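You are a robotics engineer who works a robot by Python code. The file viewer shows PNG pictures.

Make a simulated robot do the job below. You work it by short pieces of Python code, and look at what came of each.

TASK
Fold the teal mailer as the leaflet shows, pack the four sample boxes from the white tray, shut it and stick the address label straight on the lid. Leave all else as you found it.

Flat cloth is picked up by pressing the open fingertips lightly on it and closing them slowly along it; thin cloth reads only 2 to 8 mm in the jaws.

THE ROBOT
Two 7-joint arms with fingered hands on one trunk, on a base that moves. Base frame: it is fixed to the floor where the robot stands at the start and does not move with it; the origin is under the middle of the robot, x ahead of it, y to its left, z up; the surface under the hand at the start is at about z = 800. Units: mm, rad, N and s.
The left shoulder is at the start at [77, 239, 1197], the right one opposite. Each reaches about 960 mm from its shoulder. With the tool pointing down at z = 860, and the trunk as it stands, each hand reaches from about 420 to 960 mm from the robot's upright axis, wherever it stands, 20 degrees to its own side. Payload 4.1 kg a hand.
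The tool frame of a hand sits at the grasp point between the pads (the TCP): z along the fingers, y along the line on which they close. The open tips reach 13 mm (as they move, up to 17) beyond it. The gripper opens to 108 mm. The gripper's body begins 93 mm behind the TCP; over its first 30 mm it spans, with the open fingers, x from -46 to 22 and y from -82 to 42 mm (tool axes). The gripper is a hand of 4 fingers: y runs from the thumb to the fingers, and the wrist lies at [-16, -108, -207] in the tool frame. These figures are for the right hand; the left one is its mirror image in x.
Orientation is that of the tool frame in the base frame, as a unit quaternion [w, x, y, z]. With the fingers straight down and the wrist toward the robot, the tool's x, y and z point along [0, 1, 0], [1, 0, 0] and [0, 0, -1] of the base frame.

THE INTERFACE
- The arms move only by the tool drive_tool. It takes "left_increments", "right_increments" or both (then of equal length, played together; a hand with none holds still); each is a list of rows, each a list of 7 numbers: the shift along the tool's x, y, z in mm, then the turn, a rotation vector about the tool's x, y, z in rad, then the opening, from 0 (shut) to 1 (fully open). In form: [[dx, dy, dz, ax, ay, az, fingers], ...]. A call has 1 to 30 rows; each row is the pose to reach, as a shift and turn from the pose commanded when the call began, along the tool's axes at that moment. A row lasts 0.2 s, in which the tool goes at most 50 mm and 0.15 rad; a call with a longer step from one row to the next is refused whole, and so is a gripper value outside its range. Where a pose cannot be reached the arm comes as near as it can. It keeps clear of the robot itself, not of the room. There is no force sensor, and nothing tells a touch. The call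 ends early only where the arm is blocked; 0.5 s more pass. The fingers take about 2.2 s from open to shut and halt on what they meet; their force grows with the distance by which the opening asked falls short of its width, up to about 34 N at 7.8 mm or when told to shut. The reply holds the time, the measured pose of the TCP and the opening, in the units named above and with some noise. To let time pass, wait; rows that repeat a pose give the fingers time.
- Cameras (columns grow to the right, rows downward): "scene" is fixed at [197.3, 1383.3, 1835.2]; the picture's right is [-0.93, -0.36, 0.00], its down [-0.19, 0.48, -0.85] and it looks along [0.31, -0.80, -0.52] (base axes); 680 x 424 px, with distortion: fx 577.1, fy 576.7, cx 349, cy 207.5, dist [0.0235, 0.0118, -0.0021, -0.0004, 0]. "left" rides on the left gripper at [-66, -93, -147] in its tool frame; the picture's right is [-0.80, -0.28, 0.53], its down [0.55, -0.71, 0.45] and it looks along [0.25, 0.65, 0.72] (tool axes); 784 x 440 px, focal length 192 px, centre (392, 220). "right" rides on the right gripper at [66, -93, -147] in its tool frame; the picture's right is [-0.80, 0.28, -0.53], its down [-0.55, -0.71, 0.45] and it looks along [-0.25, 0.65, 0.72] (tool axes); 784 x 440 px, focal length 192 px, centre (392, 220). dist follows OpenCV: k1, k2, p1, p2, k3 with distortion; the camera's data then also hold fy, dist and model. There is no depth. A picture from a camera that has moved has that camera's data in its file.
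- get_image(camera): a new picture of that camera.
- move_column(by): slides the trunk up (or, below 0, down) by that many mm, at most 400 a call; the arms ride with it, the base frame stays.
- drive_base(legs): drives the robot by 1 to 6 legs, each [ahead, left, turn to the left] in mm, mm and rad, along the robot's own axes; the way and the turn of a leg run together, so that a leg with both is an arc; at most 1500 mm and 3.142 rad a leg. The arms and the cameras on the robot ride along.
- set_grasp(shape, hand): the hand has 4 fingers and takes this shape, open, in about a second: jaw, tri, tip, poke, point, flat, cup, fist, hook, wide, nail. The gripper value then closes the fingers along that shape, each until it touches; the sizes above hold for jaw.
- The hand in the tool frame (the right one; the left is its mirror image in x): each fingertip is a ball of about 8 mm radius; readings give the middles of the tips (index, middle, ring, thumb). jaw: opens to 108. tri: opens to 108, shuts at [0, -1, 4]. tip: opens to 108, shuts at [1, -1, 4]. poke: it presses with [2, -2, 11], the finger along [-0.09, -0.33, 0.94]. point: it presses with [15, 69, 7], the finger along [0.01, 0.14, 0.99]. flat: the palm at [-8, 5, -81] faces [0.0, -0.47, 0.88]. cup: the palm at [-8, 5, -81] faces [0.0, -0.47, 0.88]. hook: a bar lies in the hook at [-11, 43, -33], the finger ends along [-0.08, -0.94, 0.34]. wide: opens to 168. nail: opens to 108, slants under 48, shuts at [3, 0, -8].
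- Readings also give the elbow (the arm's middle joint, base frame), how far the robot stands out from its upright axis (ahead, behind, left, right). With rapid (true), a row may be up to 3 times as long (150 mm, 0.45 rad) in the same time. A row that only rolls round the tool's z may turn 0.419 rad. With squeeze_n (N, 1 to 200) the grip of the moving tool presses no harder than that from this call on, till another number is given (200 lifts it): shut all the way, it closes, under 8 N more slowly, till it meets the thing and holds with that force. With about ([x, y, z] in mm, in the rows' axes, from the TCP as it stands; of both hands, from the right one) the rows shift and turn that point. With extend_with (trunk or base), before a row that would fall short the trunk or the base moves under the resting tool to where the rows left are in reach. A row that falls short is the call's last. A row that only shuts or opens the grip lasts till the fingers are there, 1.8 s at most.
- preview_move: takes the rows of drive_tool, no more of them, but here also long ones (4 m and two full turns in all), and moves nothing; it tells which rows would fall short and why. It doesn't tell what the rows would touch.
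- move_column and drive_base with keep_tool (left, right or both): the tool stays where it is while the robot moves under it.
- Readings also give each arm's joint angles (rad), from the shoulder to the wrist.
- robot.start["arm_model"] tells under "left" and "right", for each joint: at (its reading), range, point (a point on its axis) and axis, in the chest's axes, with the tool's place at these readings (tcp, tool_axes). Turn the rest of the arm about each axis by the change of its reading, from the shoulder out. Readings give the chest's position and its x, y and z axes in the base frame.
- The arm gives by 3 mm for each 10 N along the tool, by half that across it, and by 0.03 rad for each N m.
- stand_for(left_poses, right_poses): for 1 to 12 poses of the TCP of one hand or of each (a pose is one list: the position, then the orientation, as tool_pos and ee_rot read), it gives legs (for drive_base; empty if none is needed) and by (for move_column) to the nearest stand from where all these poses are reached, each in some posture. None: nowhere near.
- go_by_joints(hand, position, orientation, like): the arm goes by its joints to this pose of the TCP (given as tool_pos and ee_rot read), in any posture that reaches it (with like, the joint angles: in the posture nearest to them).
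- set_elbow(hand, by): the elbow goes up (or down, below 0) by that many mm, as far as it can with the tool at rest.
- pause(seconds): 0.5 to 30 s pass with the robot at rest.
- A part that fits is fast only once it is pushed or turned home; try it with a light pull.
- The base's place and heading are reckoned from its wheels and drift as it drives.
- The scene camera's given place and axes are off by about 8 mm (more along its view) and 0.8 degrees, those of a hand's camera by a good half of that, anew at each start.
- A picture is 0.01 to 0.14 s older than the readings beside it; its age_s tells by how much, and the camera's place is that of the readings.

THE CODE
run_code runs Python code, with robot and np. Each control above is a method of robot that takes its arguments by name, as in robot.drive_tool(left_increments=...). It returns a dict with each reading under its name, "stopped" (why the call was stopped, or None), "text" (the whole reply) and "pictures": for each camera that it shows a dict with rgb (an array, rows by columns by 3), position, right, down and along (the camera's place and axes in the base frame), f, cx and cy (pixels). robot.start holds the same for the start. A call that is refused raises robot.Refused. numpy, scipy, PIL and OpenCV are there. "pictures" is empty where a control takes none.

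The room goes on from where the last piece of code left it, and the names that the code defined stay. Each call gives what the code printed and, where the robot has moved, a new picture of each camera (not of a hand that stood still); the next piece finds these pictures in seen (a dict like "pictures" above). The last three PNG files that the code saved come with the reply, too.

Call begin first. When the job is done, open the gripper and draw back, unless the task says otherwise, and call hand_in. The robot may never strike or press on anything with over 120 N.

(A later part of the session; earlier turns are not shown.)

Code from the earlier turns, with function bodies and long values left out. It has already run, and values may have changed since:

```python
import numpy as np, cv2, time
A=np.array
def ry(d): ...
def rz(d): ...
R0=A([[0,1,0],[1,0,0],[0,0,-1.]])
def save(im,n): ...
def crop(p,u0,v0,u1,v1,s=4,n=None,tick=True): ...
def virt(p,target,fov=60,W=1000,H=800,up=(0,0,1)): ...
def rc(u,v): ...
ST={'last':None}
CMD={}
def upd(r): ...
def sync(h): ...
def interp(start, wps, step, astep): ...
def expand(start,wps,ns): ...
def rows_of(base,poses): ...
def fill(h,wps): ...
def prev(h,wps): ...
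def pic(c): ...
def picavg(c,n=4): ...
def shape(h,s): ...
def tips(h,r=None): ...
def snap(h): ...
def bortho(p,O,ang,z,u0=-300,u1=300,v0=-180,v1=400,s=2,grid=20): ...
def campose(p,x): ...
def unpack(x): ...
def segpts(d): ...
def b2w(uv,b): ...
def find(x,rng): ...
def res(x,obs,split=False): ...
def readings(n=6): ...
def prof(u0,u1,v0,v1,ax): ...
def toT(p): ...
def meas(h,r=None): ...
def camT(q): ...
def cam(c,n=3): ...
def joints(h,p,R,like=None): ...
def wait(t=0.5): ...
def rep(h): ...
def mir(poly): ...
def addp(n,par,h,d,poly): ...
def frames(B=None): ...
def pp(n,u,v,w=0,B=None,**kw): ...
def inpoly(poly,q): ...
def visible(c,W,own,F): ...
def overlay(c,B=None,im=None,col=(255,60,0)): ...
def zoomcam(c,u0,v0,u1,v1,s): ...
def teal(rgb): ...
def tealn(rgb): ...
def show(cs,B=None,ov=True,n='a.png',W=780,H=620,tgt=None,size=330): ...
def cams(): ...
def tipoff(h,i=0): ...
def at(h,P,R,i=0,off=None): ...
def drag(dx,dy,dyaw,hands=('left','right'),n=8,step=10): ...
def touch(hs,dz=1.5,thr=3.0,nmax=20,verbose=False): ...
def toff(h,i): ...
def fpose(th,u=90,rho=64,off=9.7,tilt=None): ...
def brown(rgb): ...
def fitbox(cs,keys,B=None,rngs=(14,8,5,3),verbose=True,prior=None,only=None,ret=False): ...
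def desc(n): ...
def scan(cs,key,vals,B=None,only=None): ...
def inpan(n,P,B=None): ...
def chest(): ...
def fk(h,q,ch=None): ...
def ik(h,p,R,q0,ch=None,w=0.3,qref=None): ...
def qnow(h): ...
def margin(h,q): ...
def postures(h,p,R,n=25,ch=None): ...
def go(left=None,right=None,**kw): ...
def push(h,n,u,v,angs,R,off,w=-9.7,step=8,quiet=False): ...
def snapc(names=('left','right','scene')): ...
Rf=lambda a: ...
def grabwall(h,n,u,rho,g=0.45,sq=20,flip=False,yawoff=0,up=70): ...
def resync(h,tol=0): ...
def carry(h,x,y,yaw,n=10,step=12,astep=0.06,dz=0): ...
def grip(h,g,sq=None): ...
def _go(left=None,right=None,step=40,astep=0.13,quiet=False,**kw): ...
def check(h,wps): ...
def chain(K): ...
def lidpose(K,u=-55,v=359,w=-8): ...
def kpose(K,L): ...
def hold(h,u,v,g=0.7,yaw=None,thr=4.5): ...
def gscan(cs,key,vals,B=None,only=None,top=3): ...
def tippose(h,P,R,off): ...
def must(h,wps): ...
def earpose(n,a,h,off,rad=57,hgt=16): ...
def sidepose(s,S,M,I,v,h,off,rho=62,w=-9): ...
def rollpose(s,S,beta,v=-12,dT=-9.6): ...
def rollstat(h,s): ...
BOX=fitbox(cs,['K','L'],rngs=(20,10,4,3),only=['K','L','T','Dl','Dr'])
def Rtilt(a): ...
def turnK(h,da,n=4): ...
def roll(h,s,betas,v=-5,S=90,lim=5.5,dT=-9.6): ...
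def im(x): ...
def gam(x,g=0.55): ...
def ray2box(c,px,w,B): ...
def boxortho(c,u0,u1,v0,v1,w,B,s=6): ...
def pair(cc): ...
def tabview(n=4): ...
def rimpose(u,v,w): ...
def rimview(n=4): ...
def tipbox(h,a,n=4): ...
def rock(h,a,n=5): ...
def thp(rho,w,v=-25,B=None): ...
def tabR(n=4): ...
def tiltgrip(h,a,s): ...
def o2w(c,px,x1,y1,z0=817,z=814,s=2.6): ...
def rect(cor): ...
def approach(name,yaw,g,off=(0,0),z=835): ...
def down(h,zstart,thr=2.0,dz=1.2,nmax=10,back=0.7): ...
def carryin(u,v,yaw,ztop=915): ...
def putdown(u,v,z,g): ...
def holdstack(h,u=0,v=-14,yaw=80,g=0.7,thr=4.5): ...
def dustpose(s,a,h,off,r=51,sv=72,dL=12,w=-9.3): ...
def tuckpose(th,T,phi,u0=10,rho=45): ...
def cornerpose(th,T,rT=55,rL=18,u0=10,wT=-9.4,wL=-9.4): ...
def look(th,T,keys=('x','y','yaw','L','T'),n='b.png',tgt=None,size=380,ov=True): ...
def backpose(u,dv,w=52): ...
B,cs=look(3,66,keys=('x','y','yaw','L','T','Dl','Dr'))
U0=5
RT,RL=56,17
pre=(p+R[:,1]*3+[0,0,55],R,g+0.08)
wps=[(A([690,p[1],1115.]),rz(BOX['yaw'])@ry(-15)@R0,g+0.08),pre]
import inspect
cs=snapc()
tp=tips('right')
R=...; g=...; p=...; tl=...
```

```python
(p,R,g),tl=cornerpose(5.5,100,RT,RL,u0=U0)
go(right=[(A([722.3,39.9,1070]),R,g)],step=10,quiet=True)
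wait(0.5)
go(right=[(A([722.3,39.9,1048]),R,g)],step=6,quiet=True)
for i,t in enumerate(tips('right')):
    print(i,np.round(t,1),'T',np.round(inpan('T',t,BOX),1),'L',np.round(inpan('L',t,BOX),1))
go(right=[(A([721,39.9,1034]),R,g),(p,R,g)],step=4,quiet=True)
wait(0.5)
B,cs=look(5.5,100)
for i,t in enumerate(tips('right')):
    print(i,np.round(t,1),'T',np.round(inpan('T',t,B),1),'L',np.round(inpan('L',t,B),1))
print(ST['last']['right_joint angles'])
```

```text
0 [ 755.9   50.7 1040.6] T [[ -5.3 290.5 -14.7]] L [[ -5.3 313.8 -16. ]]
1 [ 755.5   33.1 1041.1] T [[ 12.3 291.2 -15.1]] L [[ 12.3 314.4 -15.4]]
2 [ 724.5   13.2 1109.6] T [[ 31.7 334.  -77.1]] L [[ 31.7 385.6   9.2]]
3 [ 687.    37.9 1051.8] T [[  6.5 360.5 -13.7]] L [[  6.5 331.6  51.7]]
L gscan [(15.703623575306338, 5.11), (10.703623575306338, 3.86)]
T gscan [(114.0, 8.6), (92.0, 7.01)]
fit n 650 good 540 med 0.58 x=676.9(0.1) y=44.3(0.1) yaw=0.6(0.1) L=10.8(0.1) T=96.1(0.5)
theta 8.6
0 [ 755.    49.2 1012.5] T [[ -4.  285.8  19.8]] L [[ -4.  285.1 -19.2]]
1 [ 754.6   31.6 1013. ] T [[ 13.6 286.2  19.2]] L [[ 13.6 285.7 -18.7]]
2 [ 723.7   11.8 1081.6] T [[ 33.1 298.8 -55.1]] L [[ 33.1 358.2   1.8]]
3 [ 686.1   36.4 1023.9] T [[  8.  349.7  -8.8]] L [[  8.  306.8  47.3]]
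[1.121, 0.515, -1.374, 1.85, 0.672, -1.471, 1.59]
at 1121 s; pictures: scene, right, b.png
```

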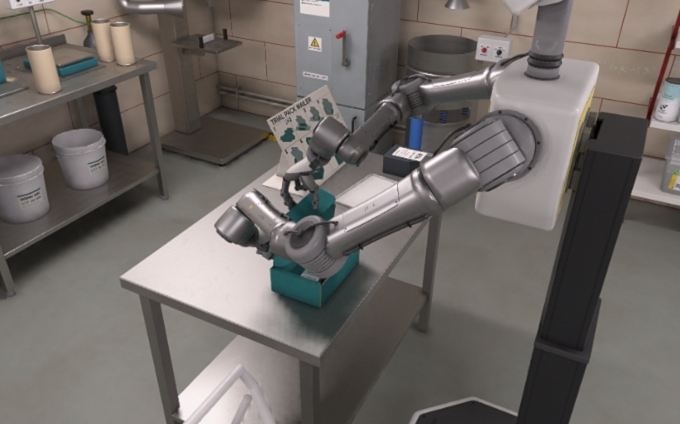

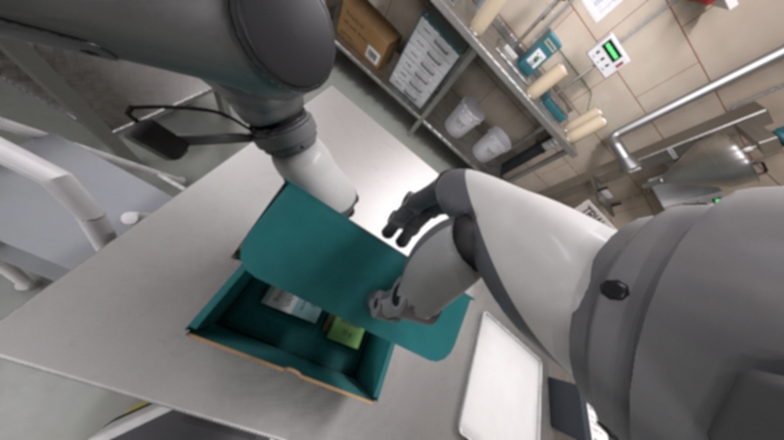

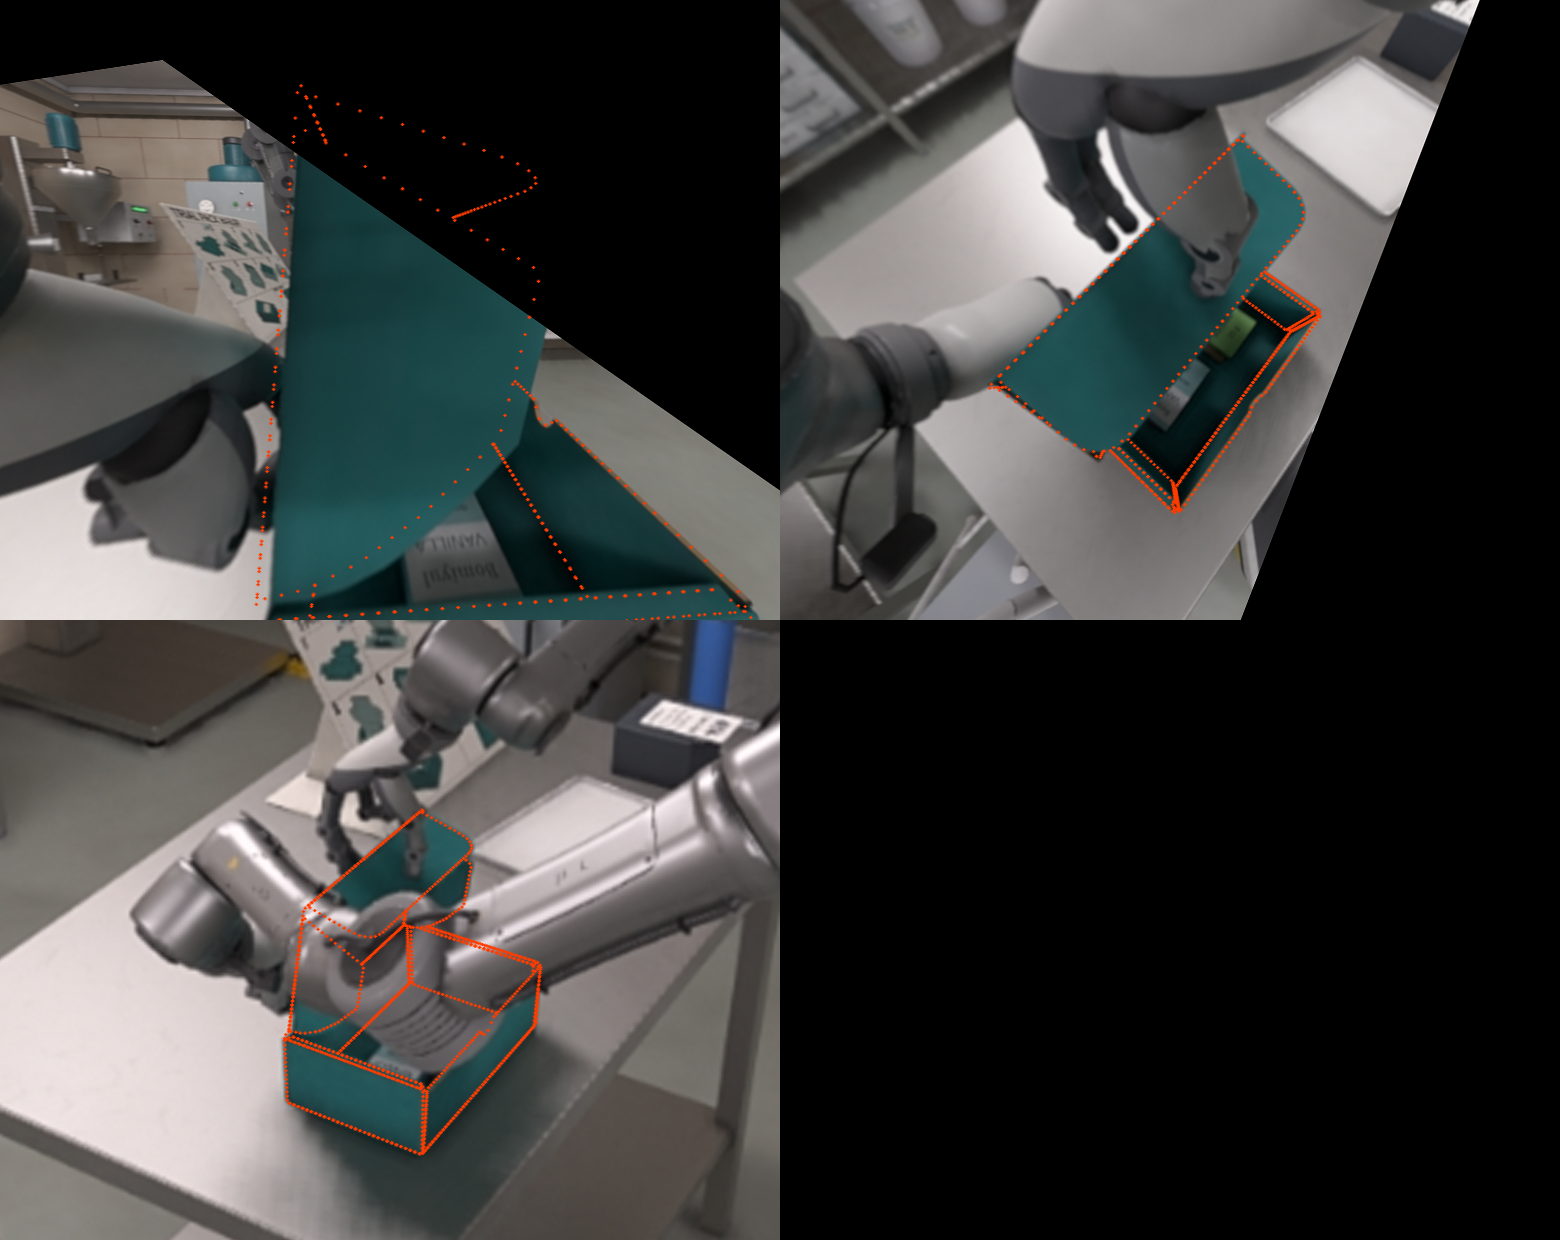

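```python
BOX.update(x=B['x'],y=B['y'],yaw=B['yaw'])
def cpath(ths,T=100):
    out=[]
    for th in ths:
        (p,R,g),tl=cornerpose(th,T,RT,RL,u0=U0); out.append((p,R,g))
    return out
def tipsrep(B):
    for i,t in enumerate(tips('right')):
        if i!=2: print(i,np.round(t,1),'T',np.round(inpan('T',t,B),1),'L',np.round(inpan('L',t,B),1))
    print(ST['last']['right_joint angles'])
w=cpath([8,11,14,17,20])
must('right',w)
go(right=w,step=5,quiet=True)
wait(0.5)
B,cs=look(23,96)
tipsrep(B)
save(gam(cs[0]['rgb']),'a_l.png')
```

```text
L gscan [(30.203623575306338, 5.39), (39.20362357530634, 3.06)]
T gscan [(116.0, 8.48), (94.0, 5.75)]
fit n 721 good 461 med 0.82 x=676.2(0.1) y=43.6(0.1) yaw=-0.1(0.1) L=24.4(0.1) T=97.4(0.5)
theta 22.2
0 [ 722.2   48.3 1007.9] T [[ -4.8 287.6  20.3]] L [[ -4.8 284.9 -17.9]]
1 [ 721.7   30.7 1008.2] T [[ 12.8 287.8  19.8]] L [[ 12.8 285.4 -17.6]]
3 [ 652.7   35.7 1001.6] T [[  7.9 351.1  -8.6]] L [[  7.9 305.3  48.8]]
[1.033, 0.518, -1.513, 1.997, 0.278, -1.562, 1.778]
at 1124 s; pictures: scene, right, b.png, a_l.png
```

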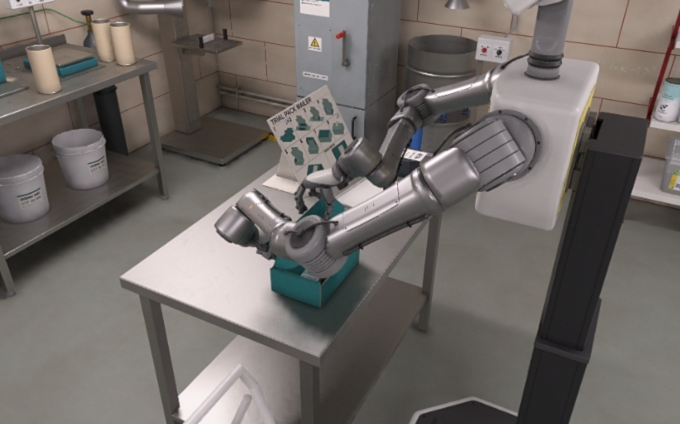

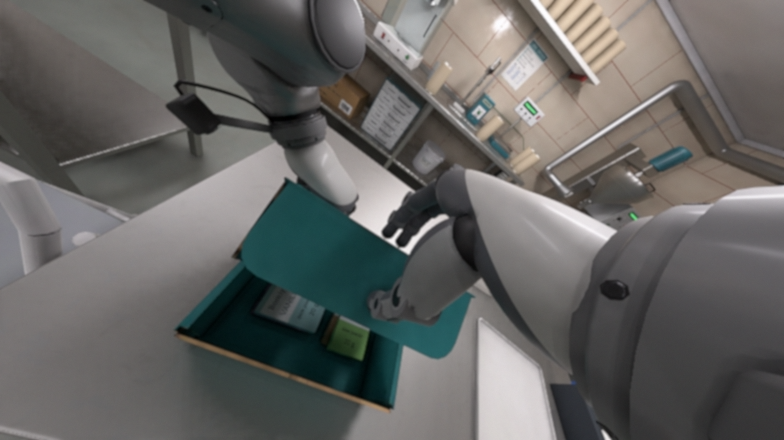

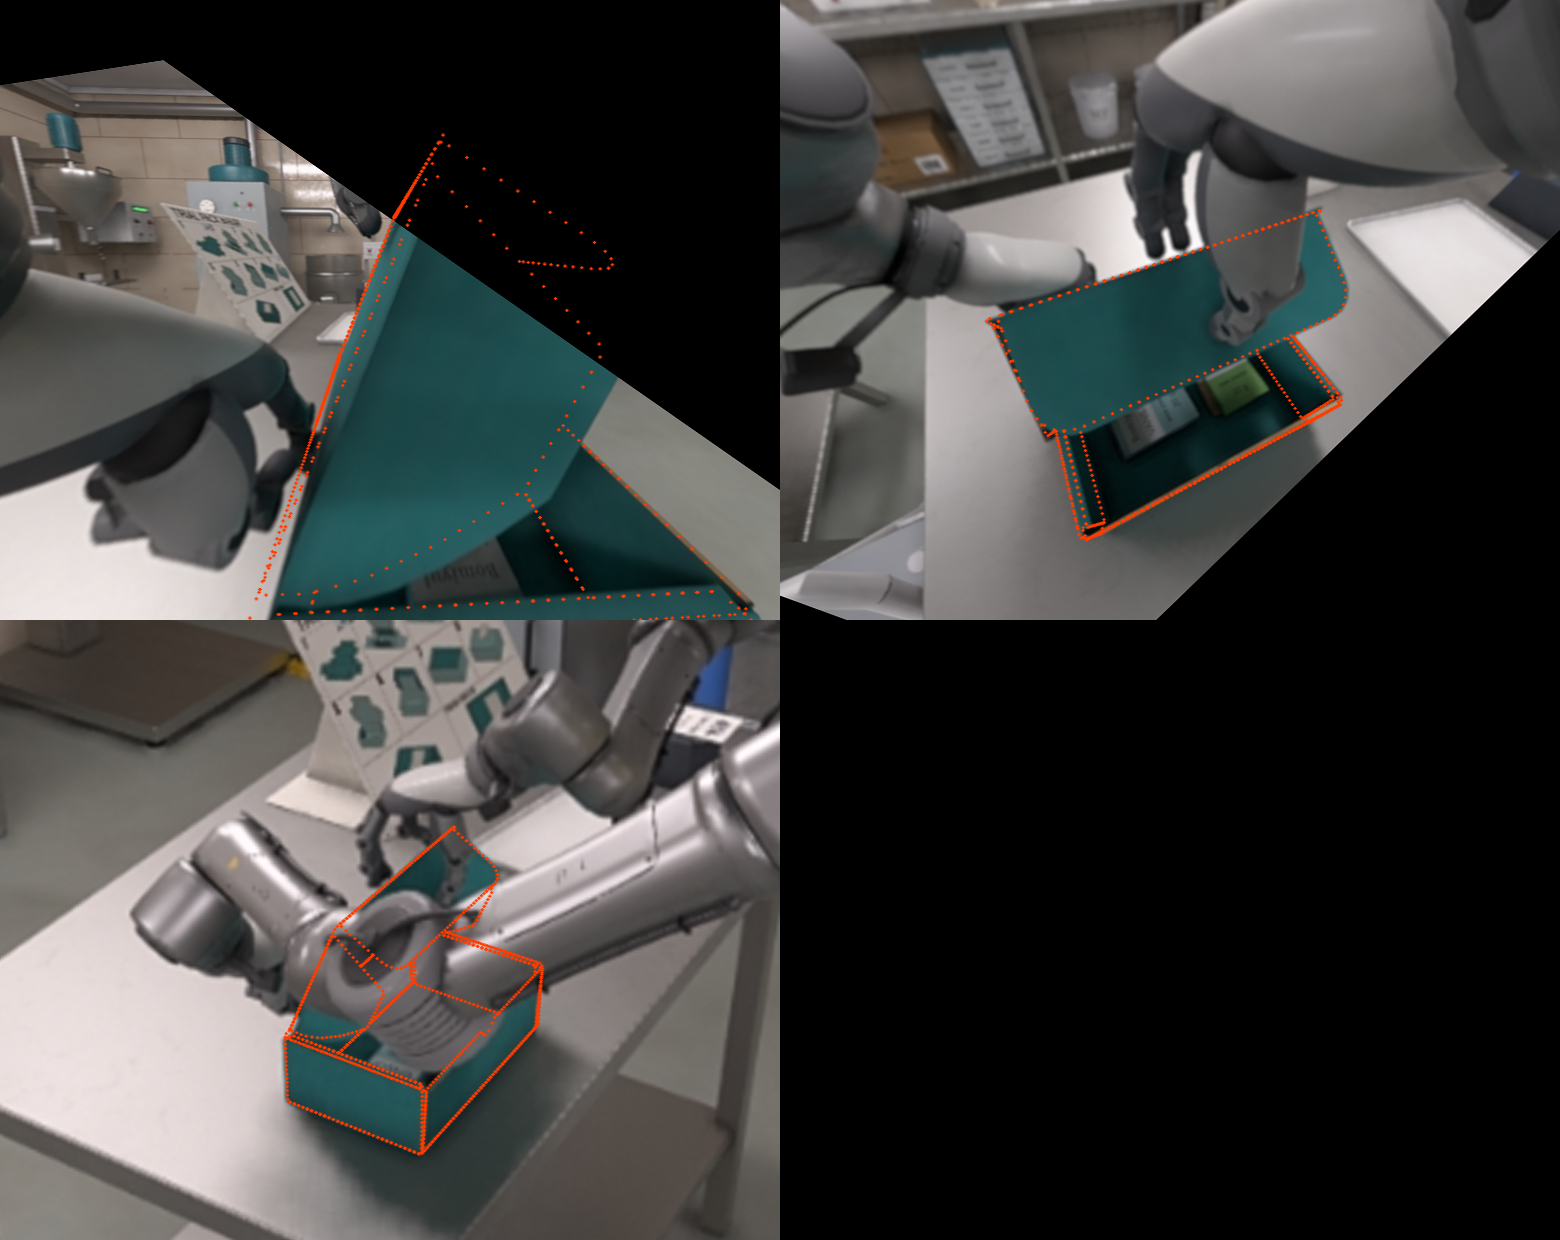

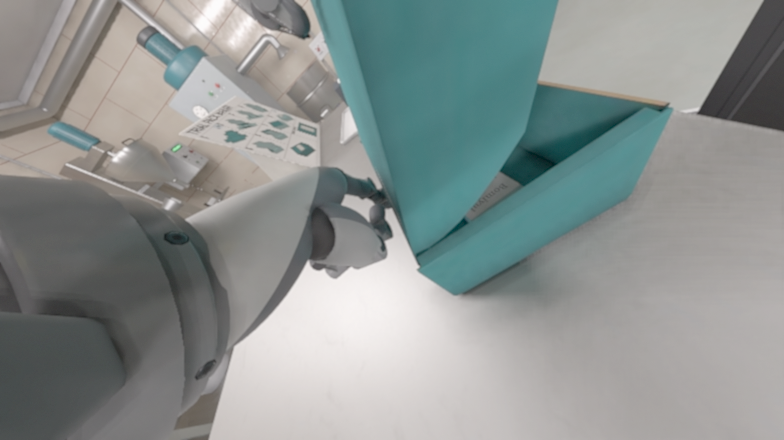

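```python
w=cpath([23,26,29,32])
must('right',w)
go(right=w,step=4,quiet=True)
wait(0.5)
B,cs=look(34,97)
tipsrep(B)
save(gam(cs[0]['rgb']),'a_l.png')
```

```text
L gscan [(39.20362357530634, 6.49)]
T gscan [(121.0, 8.3), (91.0, 6.27)]
fit n 788 good 502 med 0.88 x=676.0(0.1) y=44.2(0.1) yaw=0.4(0.1) L=32.8(0.1) T=-180.8(0.7)
theta 30.6
0 [695.3  48.1 996.7] T [[ -3.7 321.1   8.5]] L [[ -3.7 284.8  -8.2]]
1 [694.7  30.5 996.9] T [[ 13.9 320.5   7.9]] L [[ 13.9 285.4  -7.7]]
3 [628.5  35.7 976.2] T [[  8.2 305.5 -59.8]] L [[  8.2 301.3  59.8]]
[0.965, 0.485, -1.656, 2.009, -0.045, -1.649, 1.89]
at 1126 s; pictures: scene, right, b.png, a_l.png
```

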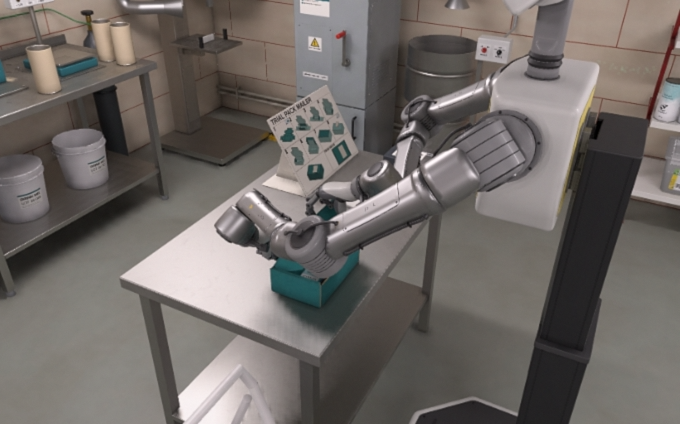

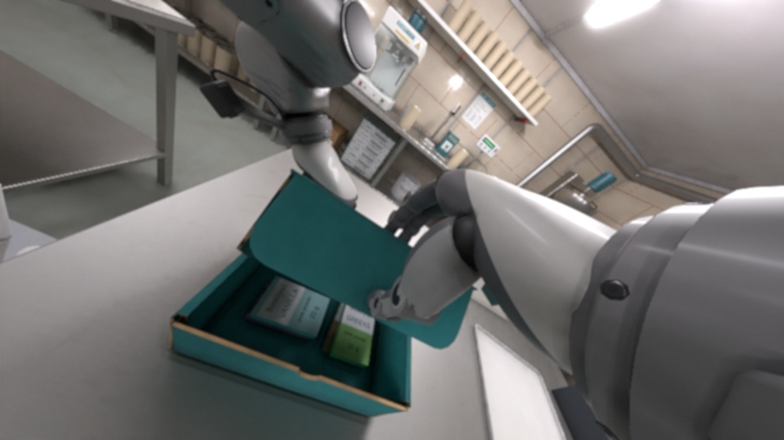

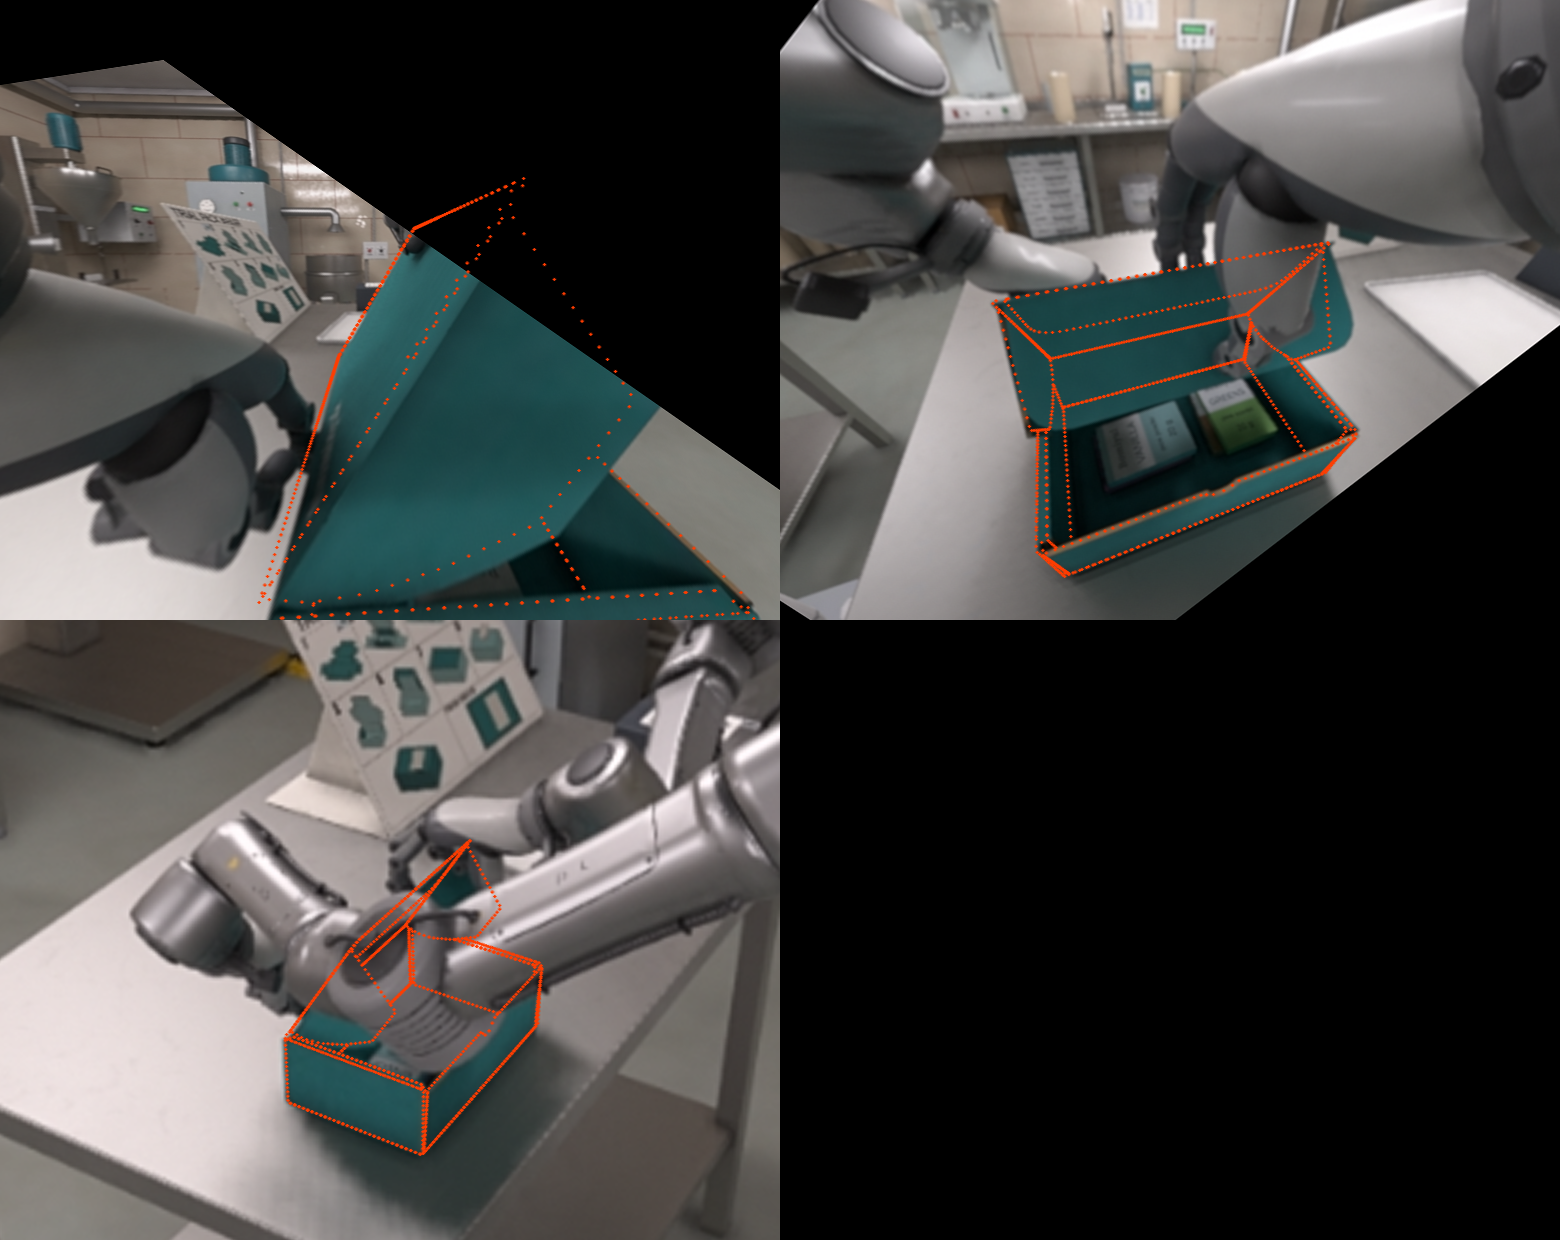

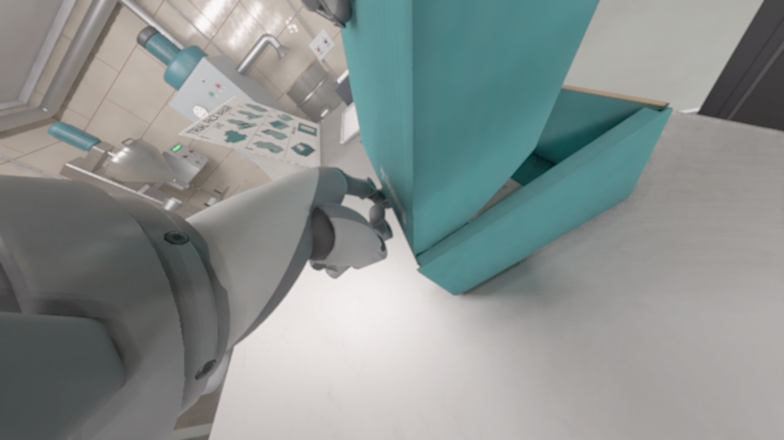

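```python
B=dict(BOX,L=33,T=98)
B=fitbox(cs,['x','y','yaw','L','T'],B=B)
tipsrep(B)
print([round(float(inpan('B',pp('Dl',u,v,0,B=B),B)[0][2]),1) for u,v in [(-109,154),(-176,240)]] )
save(gam(virt(cs[0],pp('B',-112,40,78),50,1000,800)['rgb'] if isinstance(virt(cs[0],pp('B',-112,40,78),50,1000,800),dict) else virt(cs[0],pp('B',-112,40,78),50,1000,800)),'z1.png')
v=virt(cs[1],pp('B',0,0,110),90,1200,900)
save(gam(v['rgb'] if isinstance(v,dict) else v),'z2.png')
```

```text
fit n 798 good 536 med 0.84 x=675.9(0.1) y=44.1(0.1) yaw=0.3(0.1) L=33.3(0.1) T=97.2(0.6)
0 [695.3  48.1 996.7] T [[ -3.8 296.1  19.3]] L [[ -3.8 284.7  -9.3]]
1 [694.7  30.5 996.9] T [[ 13.8 296.5  18.7]] L [[ 13.8 285.2  -8.8]]
3 [628.5  35.7 976.2] T [[  8.2 361.2  -6.1]] L [[  8.2 301.7  58.5]]
[0.965, 0.485, -1.656, 2.009, -0.045, -1.649, 1.89]
[78.3, 117.4]
at 1126 s; pictures: z1.png, z2.png
```

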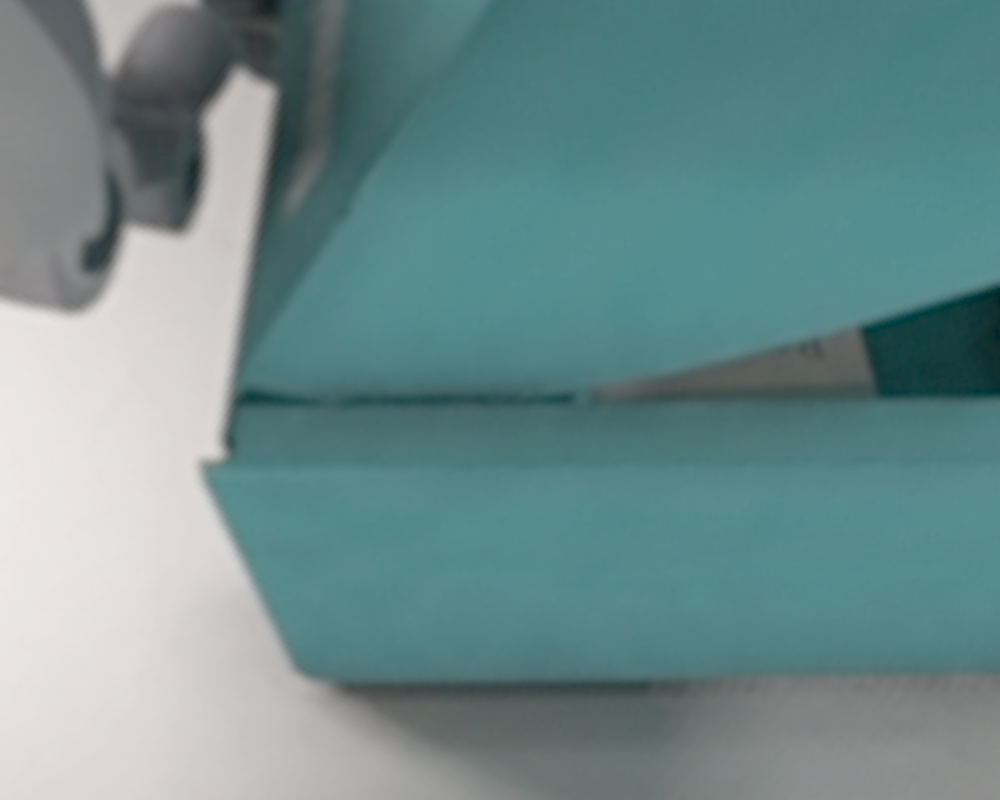

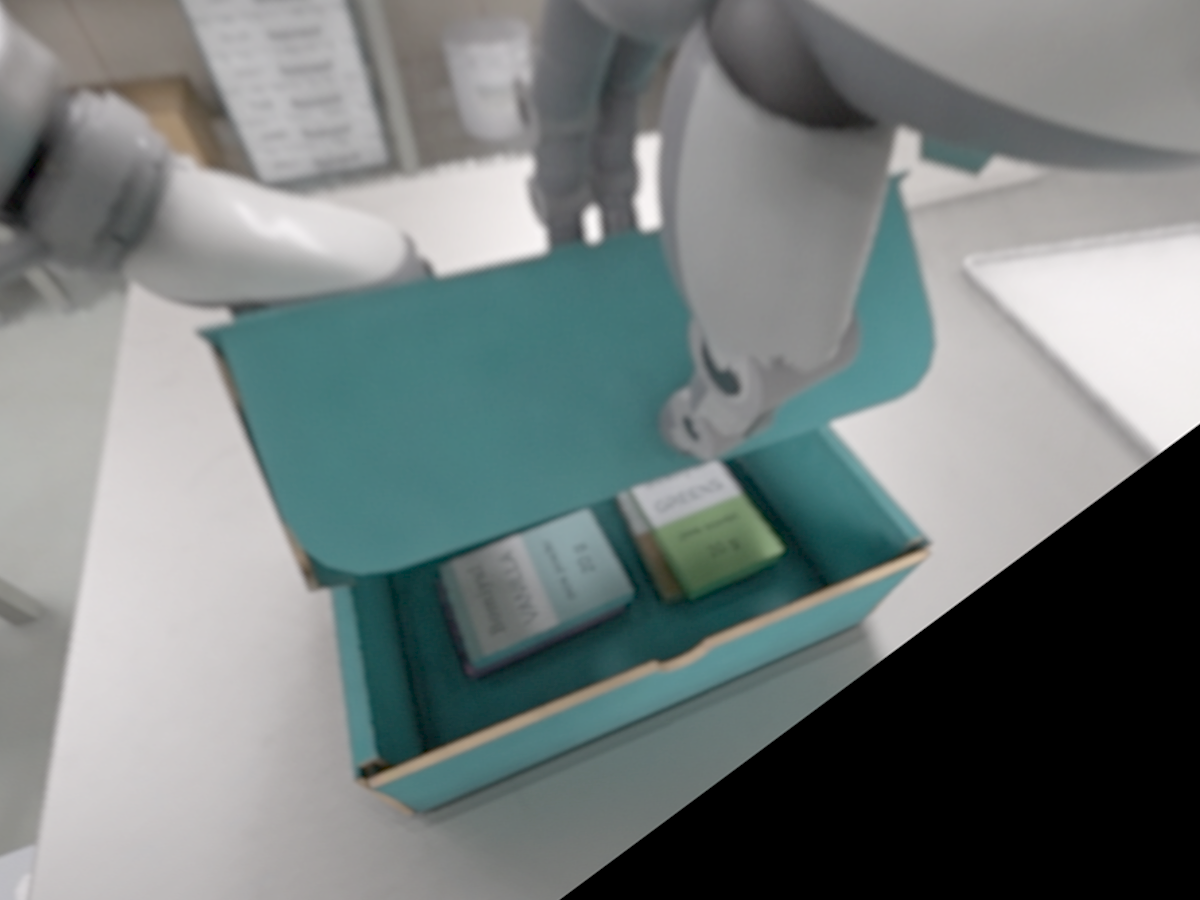

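```python
am=robot.start['arm_model']['right']
print([j['range'] for j in am['joints']] if 'joints' in am else am)
print(ST['last']['right_elbow'])
w=cpath([35,38,41])
must('right',w)
go(right=w,step=3,quiet=True)
wait(0.5)
def look2(th,T,n='b.png',ov=True):
    cs=cams(); B=dict(BOX,L=90+th-BOX['K'],T=T)
    B=fitbox(cs,['x','y','yaw','L','T'],B=B); print('theta',round(B['K']+B['L']-90,1))
    return B,cs
B,cs=look2(41,98)
tipsrep(B)
def vv(c,P,fov,W=1000,H=800):
    v=virt(c,P,fov,W,H); return v['rgb'] if isinstance(v,dict) else v
save(gam(cs[0]['rgb']),'a_l.png')
save(gam(vv(cs[1],pp('B',0,0,110),90,1200,900)),'z2.png')
```

```text
{'at': [-0.18413, 2.53561, -0.42429, 2.21936, 0.67108, -0.03787, 1.70868], 'range': [[-1.15192, 2.96706], [-0.40143, 2.56563], [-2.56563, 2.56563], [0.03491, 2.51327], [-2.86234, 2.86234], [-2.00713, 2.00713], [-3.00197, 3.00197]], 'point': [[66.7, -166.0, 0.4], [62.8, -239.5, 0.7], [75.5, -305.3, 94.0], [131.6, -471.0, 299.5], [213.8, -488.7, 228.2], [400.0, -471.2, 88.0], [433.3, -471.1, 44.2]], 'axis': [[-0.0008, -0.9554, 0.2952], [-0.9836, 0.054, 0.1722], [0.1107, -0.5729, 0.8121], [0.5349, 0.723, 0.4372], [0.6007, 0.0384, -0.7985], [0.7884, 0.1373, 0.5997], [0.6053, 0.0009, -0.796]], 'slides': [False, False, False, False, False, False, False], 'tcp': [509.1, -454.8, -118.4], 'tool_axes': [[-0.0003, 1.0, 0.0008], [1.0, 0.0003, 0.0044], [0.0044, 0.0008, -1.0]]}
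[537.8, -171.7, 1192.5]
fit n 763 good 438 med 1.0 x=676.7(0.1) y=44.3(0.1) yaw=0.4(0.1) L=41.7(0.1) T=97.9(0.6)
theta 39.5
0 [678.   48.  987.6] T [[ -3.7 296.8  17.6]] L [[ -3.7 286.4  -8.5]]
1 [677.4  30.4 987.7] T [[ 13.9 297.2  17. ]] L [[ 13.9 287.   -8. ]]
3 [615.7  35.4 957. ] T [[  8.4 361.6  -7.5]] L [[  8.4 302.4  59. ]]
[0.915, 0.447, -1.77, 1.95, -0.274, -1.712, 1.965]
at 1129 s; pictures: scene, right, a_l.png, z2.png
```

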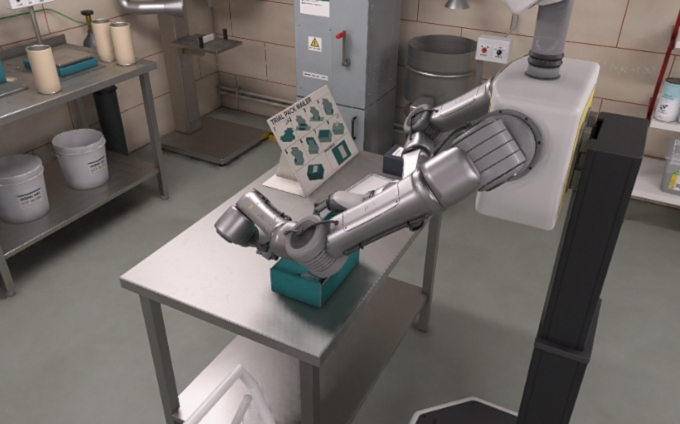

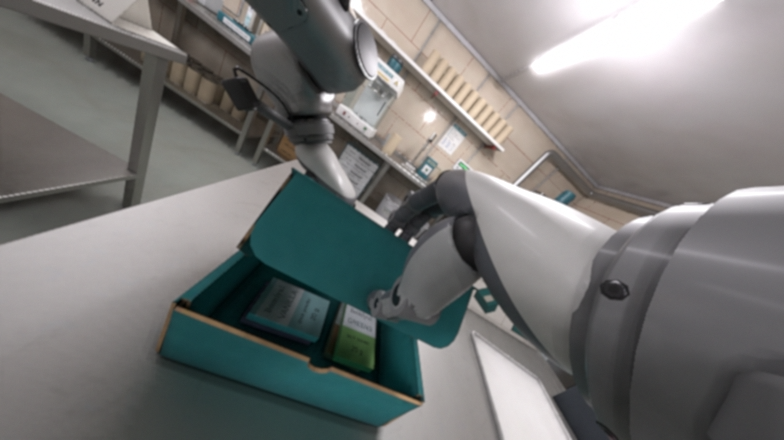

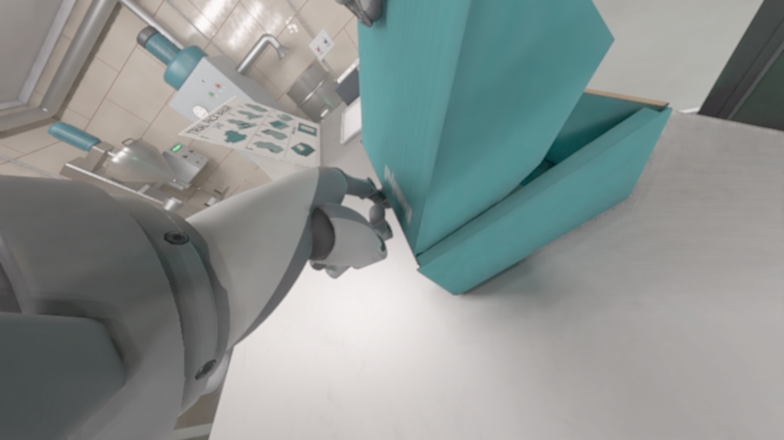

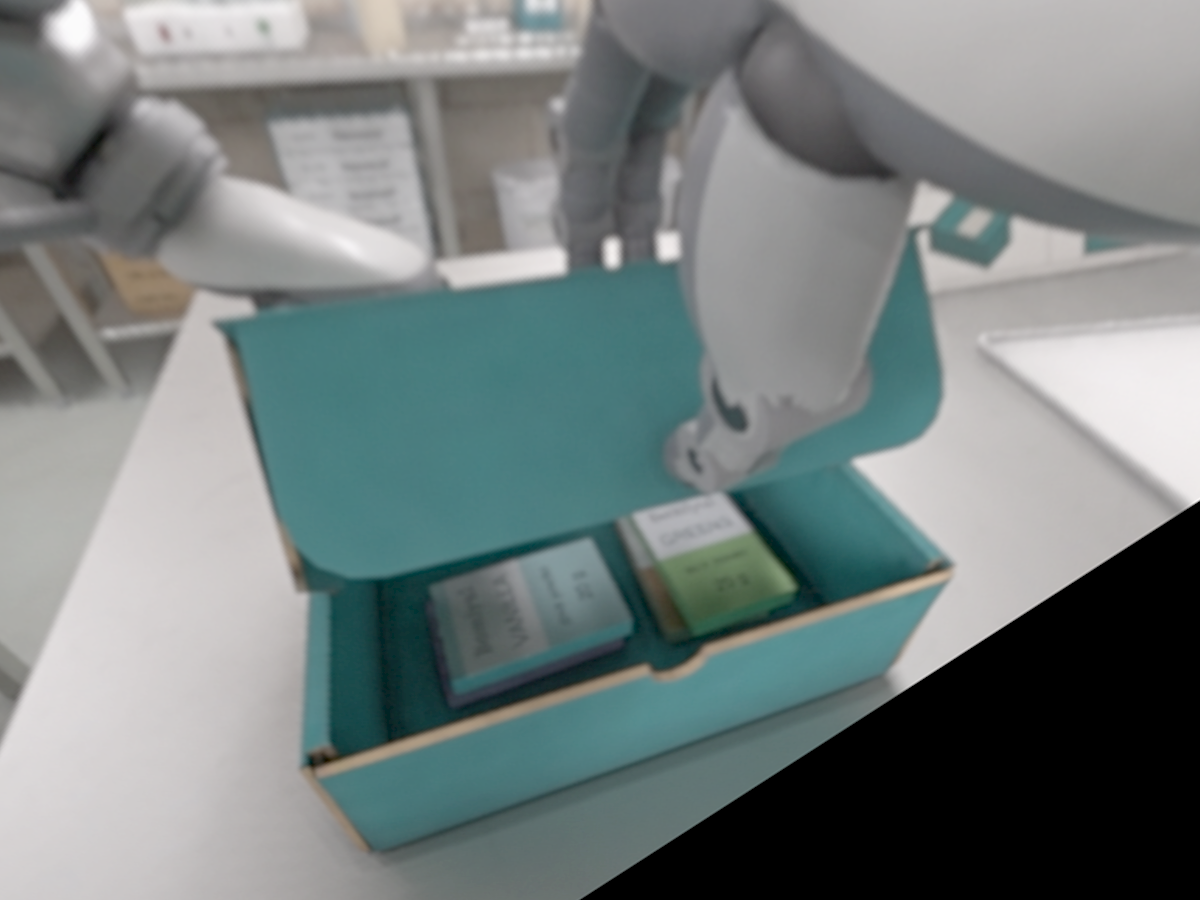

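```python
r=upd(robot.set_elbow(hand='right',by=-110))
print(ST['last']['right_joint angles'],ST['last']['right_elbow'],ST['last']['stopped'])
print(meas('right'),CMD['right'][0])
tipsrep(B)
w=cpath([44,47,50,53,56],T=101)
must('right',w)
go(right=w,step=3,quiet=True)
wait(0.5)
B,cs=look2(55,99)
tipsrep(B)
save(gam(cs[0]['rgb']),'a_l.png')
save(gam(vv(cs[1],pp('B',0,-20,100),100,1200,900)),'z2.png')
```

```text
[0.489, 0.353, -1.321, 1.892, -0.564, -1.518, 1.48] [409.4, -149.4, 1063.1] None
(array([644.29,  37.65, 975.7 ]), array([[-0.01,  0.89,  0.45],
       [ 1.  ,  0.01,  0.  ],
       [-0.  ,  0.45, -0.89]])) [644.22  38.97 973.87]
0 [677.   47.  987.3] T [[ -2.7 297.7  17.1]] L [[ -2.7 286.8  -7.5]]
1 [676.3  29.4 987.4] T [[ 14.9 298.2  16.4]] L [[ 14.9 287.4  -7. ]]
3 [614.5  34.6 957.1] T [[  9.2 362.3  -8.5]] L [[  9.2 303.3  60. ]]
[0.489, 0.353, -1.321, 1.892, -0.564, -1.518, 1.48]
fit n 735 good 441 med 0.93 x=676.0(0.1) y=44.2(0.1) yaw=0.4(0.1) L=57.4(0.1) T=98.1(0.3)
theta 55.2
0 [653.   47.5 961.7] T [[ -3.5 296.9  19.7]] L [[ -3.5 284.3  -8.8]]
1 [652.5  29.9 961.5] T [[ 14.1 297.3  19.2]] L [[ 14.1 284.8  -8.3]]
3 [601.1  35.1 915.6] T [[  8.6 361.4  -5.9]] L [[  8.6 300.7  58.6]]
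[0.412, 0.358, -1.445, 1.698, -0.963, -1.447, 1.737]
at 1134 s; pictures: scene, right, a_l.png, z2.png
```

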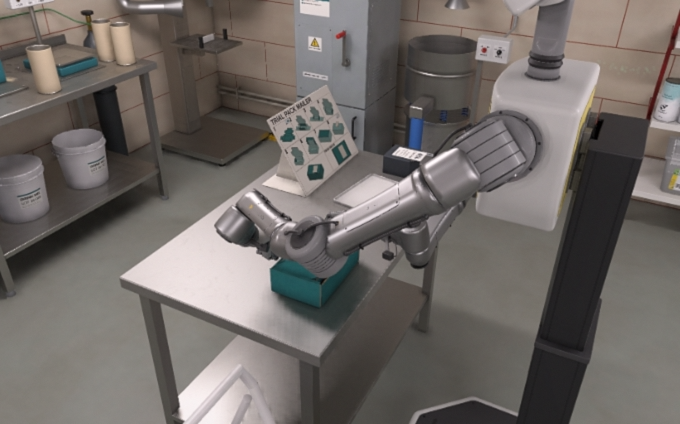

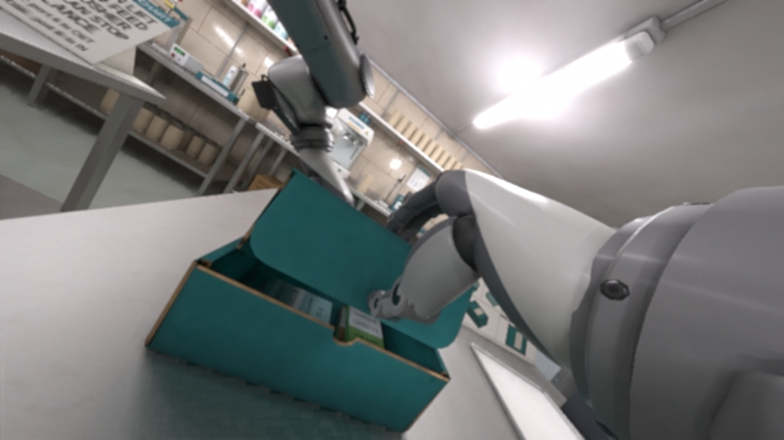

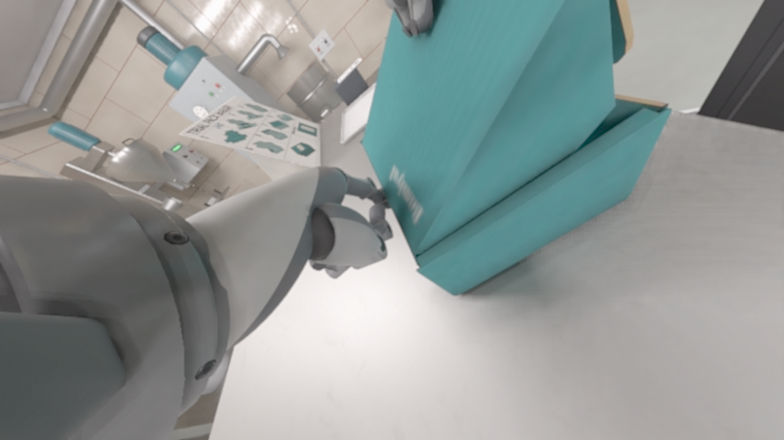

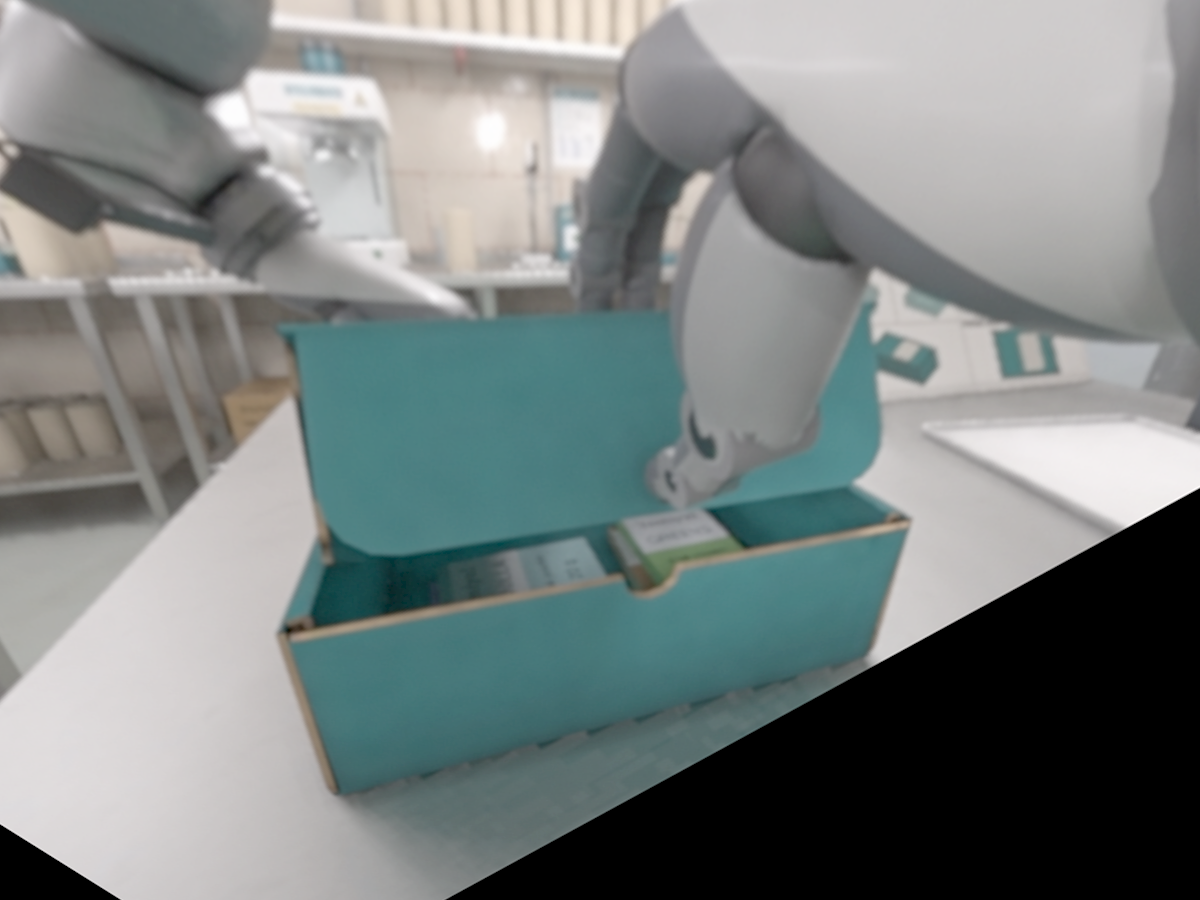

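```python
w=cpath([57],T=103)+cpath([59],T=106)+cpath([61],T=106)
must('right',w)
go(right=w,step=2,quiet=True)
wait(0.5)
B,cs=look2(60,103)
tipsrep(B)
for u in (-85,0,85): print('tip in box',np.round(inpan('B',pp('T',u,372.5,0,B=B),B),1))
print('front top',np.round(inpan('B',pp('F',0,-153.8,0,B=B),B),1))
save(gam(cs[0]['rgb']),'a_l.png')
save(gam(vv(cs[1],pp('B',0,-40,100),100,1200,900)),'z2.png')
show(cs,B=B,n='b.png',tgt=pp('B',0,-40,100),size=300)
```

```text
fit n 730 good 435 med 0.95 x=674.6(0.1) y=44.7(0.1) yaw=1.1(0.1) L=63.3(0.1) T=104.5(0.4)
theta 61.1
0 [645.5  50.8 951.8] T [[ -6.7 297.6  21.8]] L [[ -6.7 283.3 -10.7]]
1 [644.4  32.1 953.4] T [[ 12.  296.5  19.9]] L [[ 12.  285.3 -11.3]]
3 [601.9  36.6 901. ] T [[  6.6 357.8  -8. ]] L [[  6.6 297.1  55.1]]
[0.401, 0.337, -1.492, 1.545, -1.154, -1.461, 1.892]
tip in box [[-85.  -68.8  82.9]]
tip in box [[  0.  -68.8  82.9]]
tip in box [[ 85.  -68.8  82.9]]
front top [[  0.  -79.1  77.9]]
at 1137 s; pictures: scene, right, a_l.png, z2.png, b.png
```

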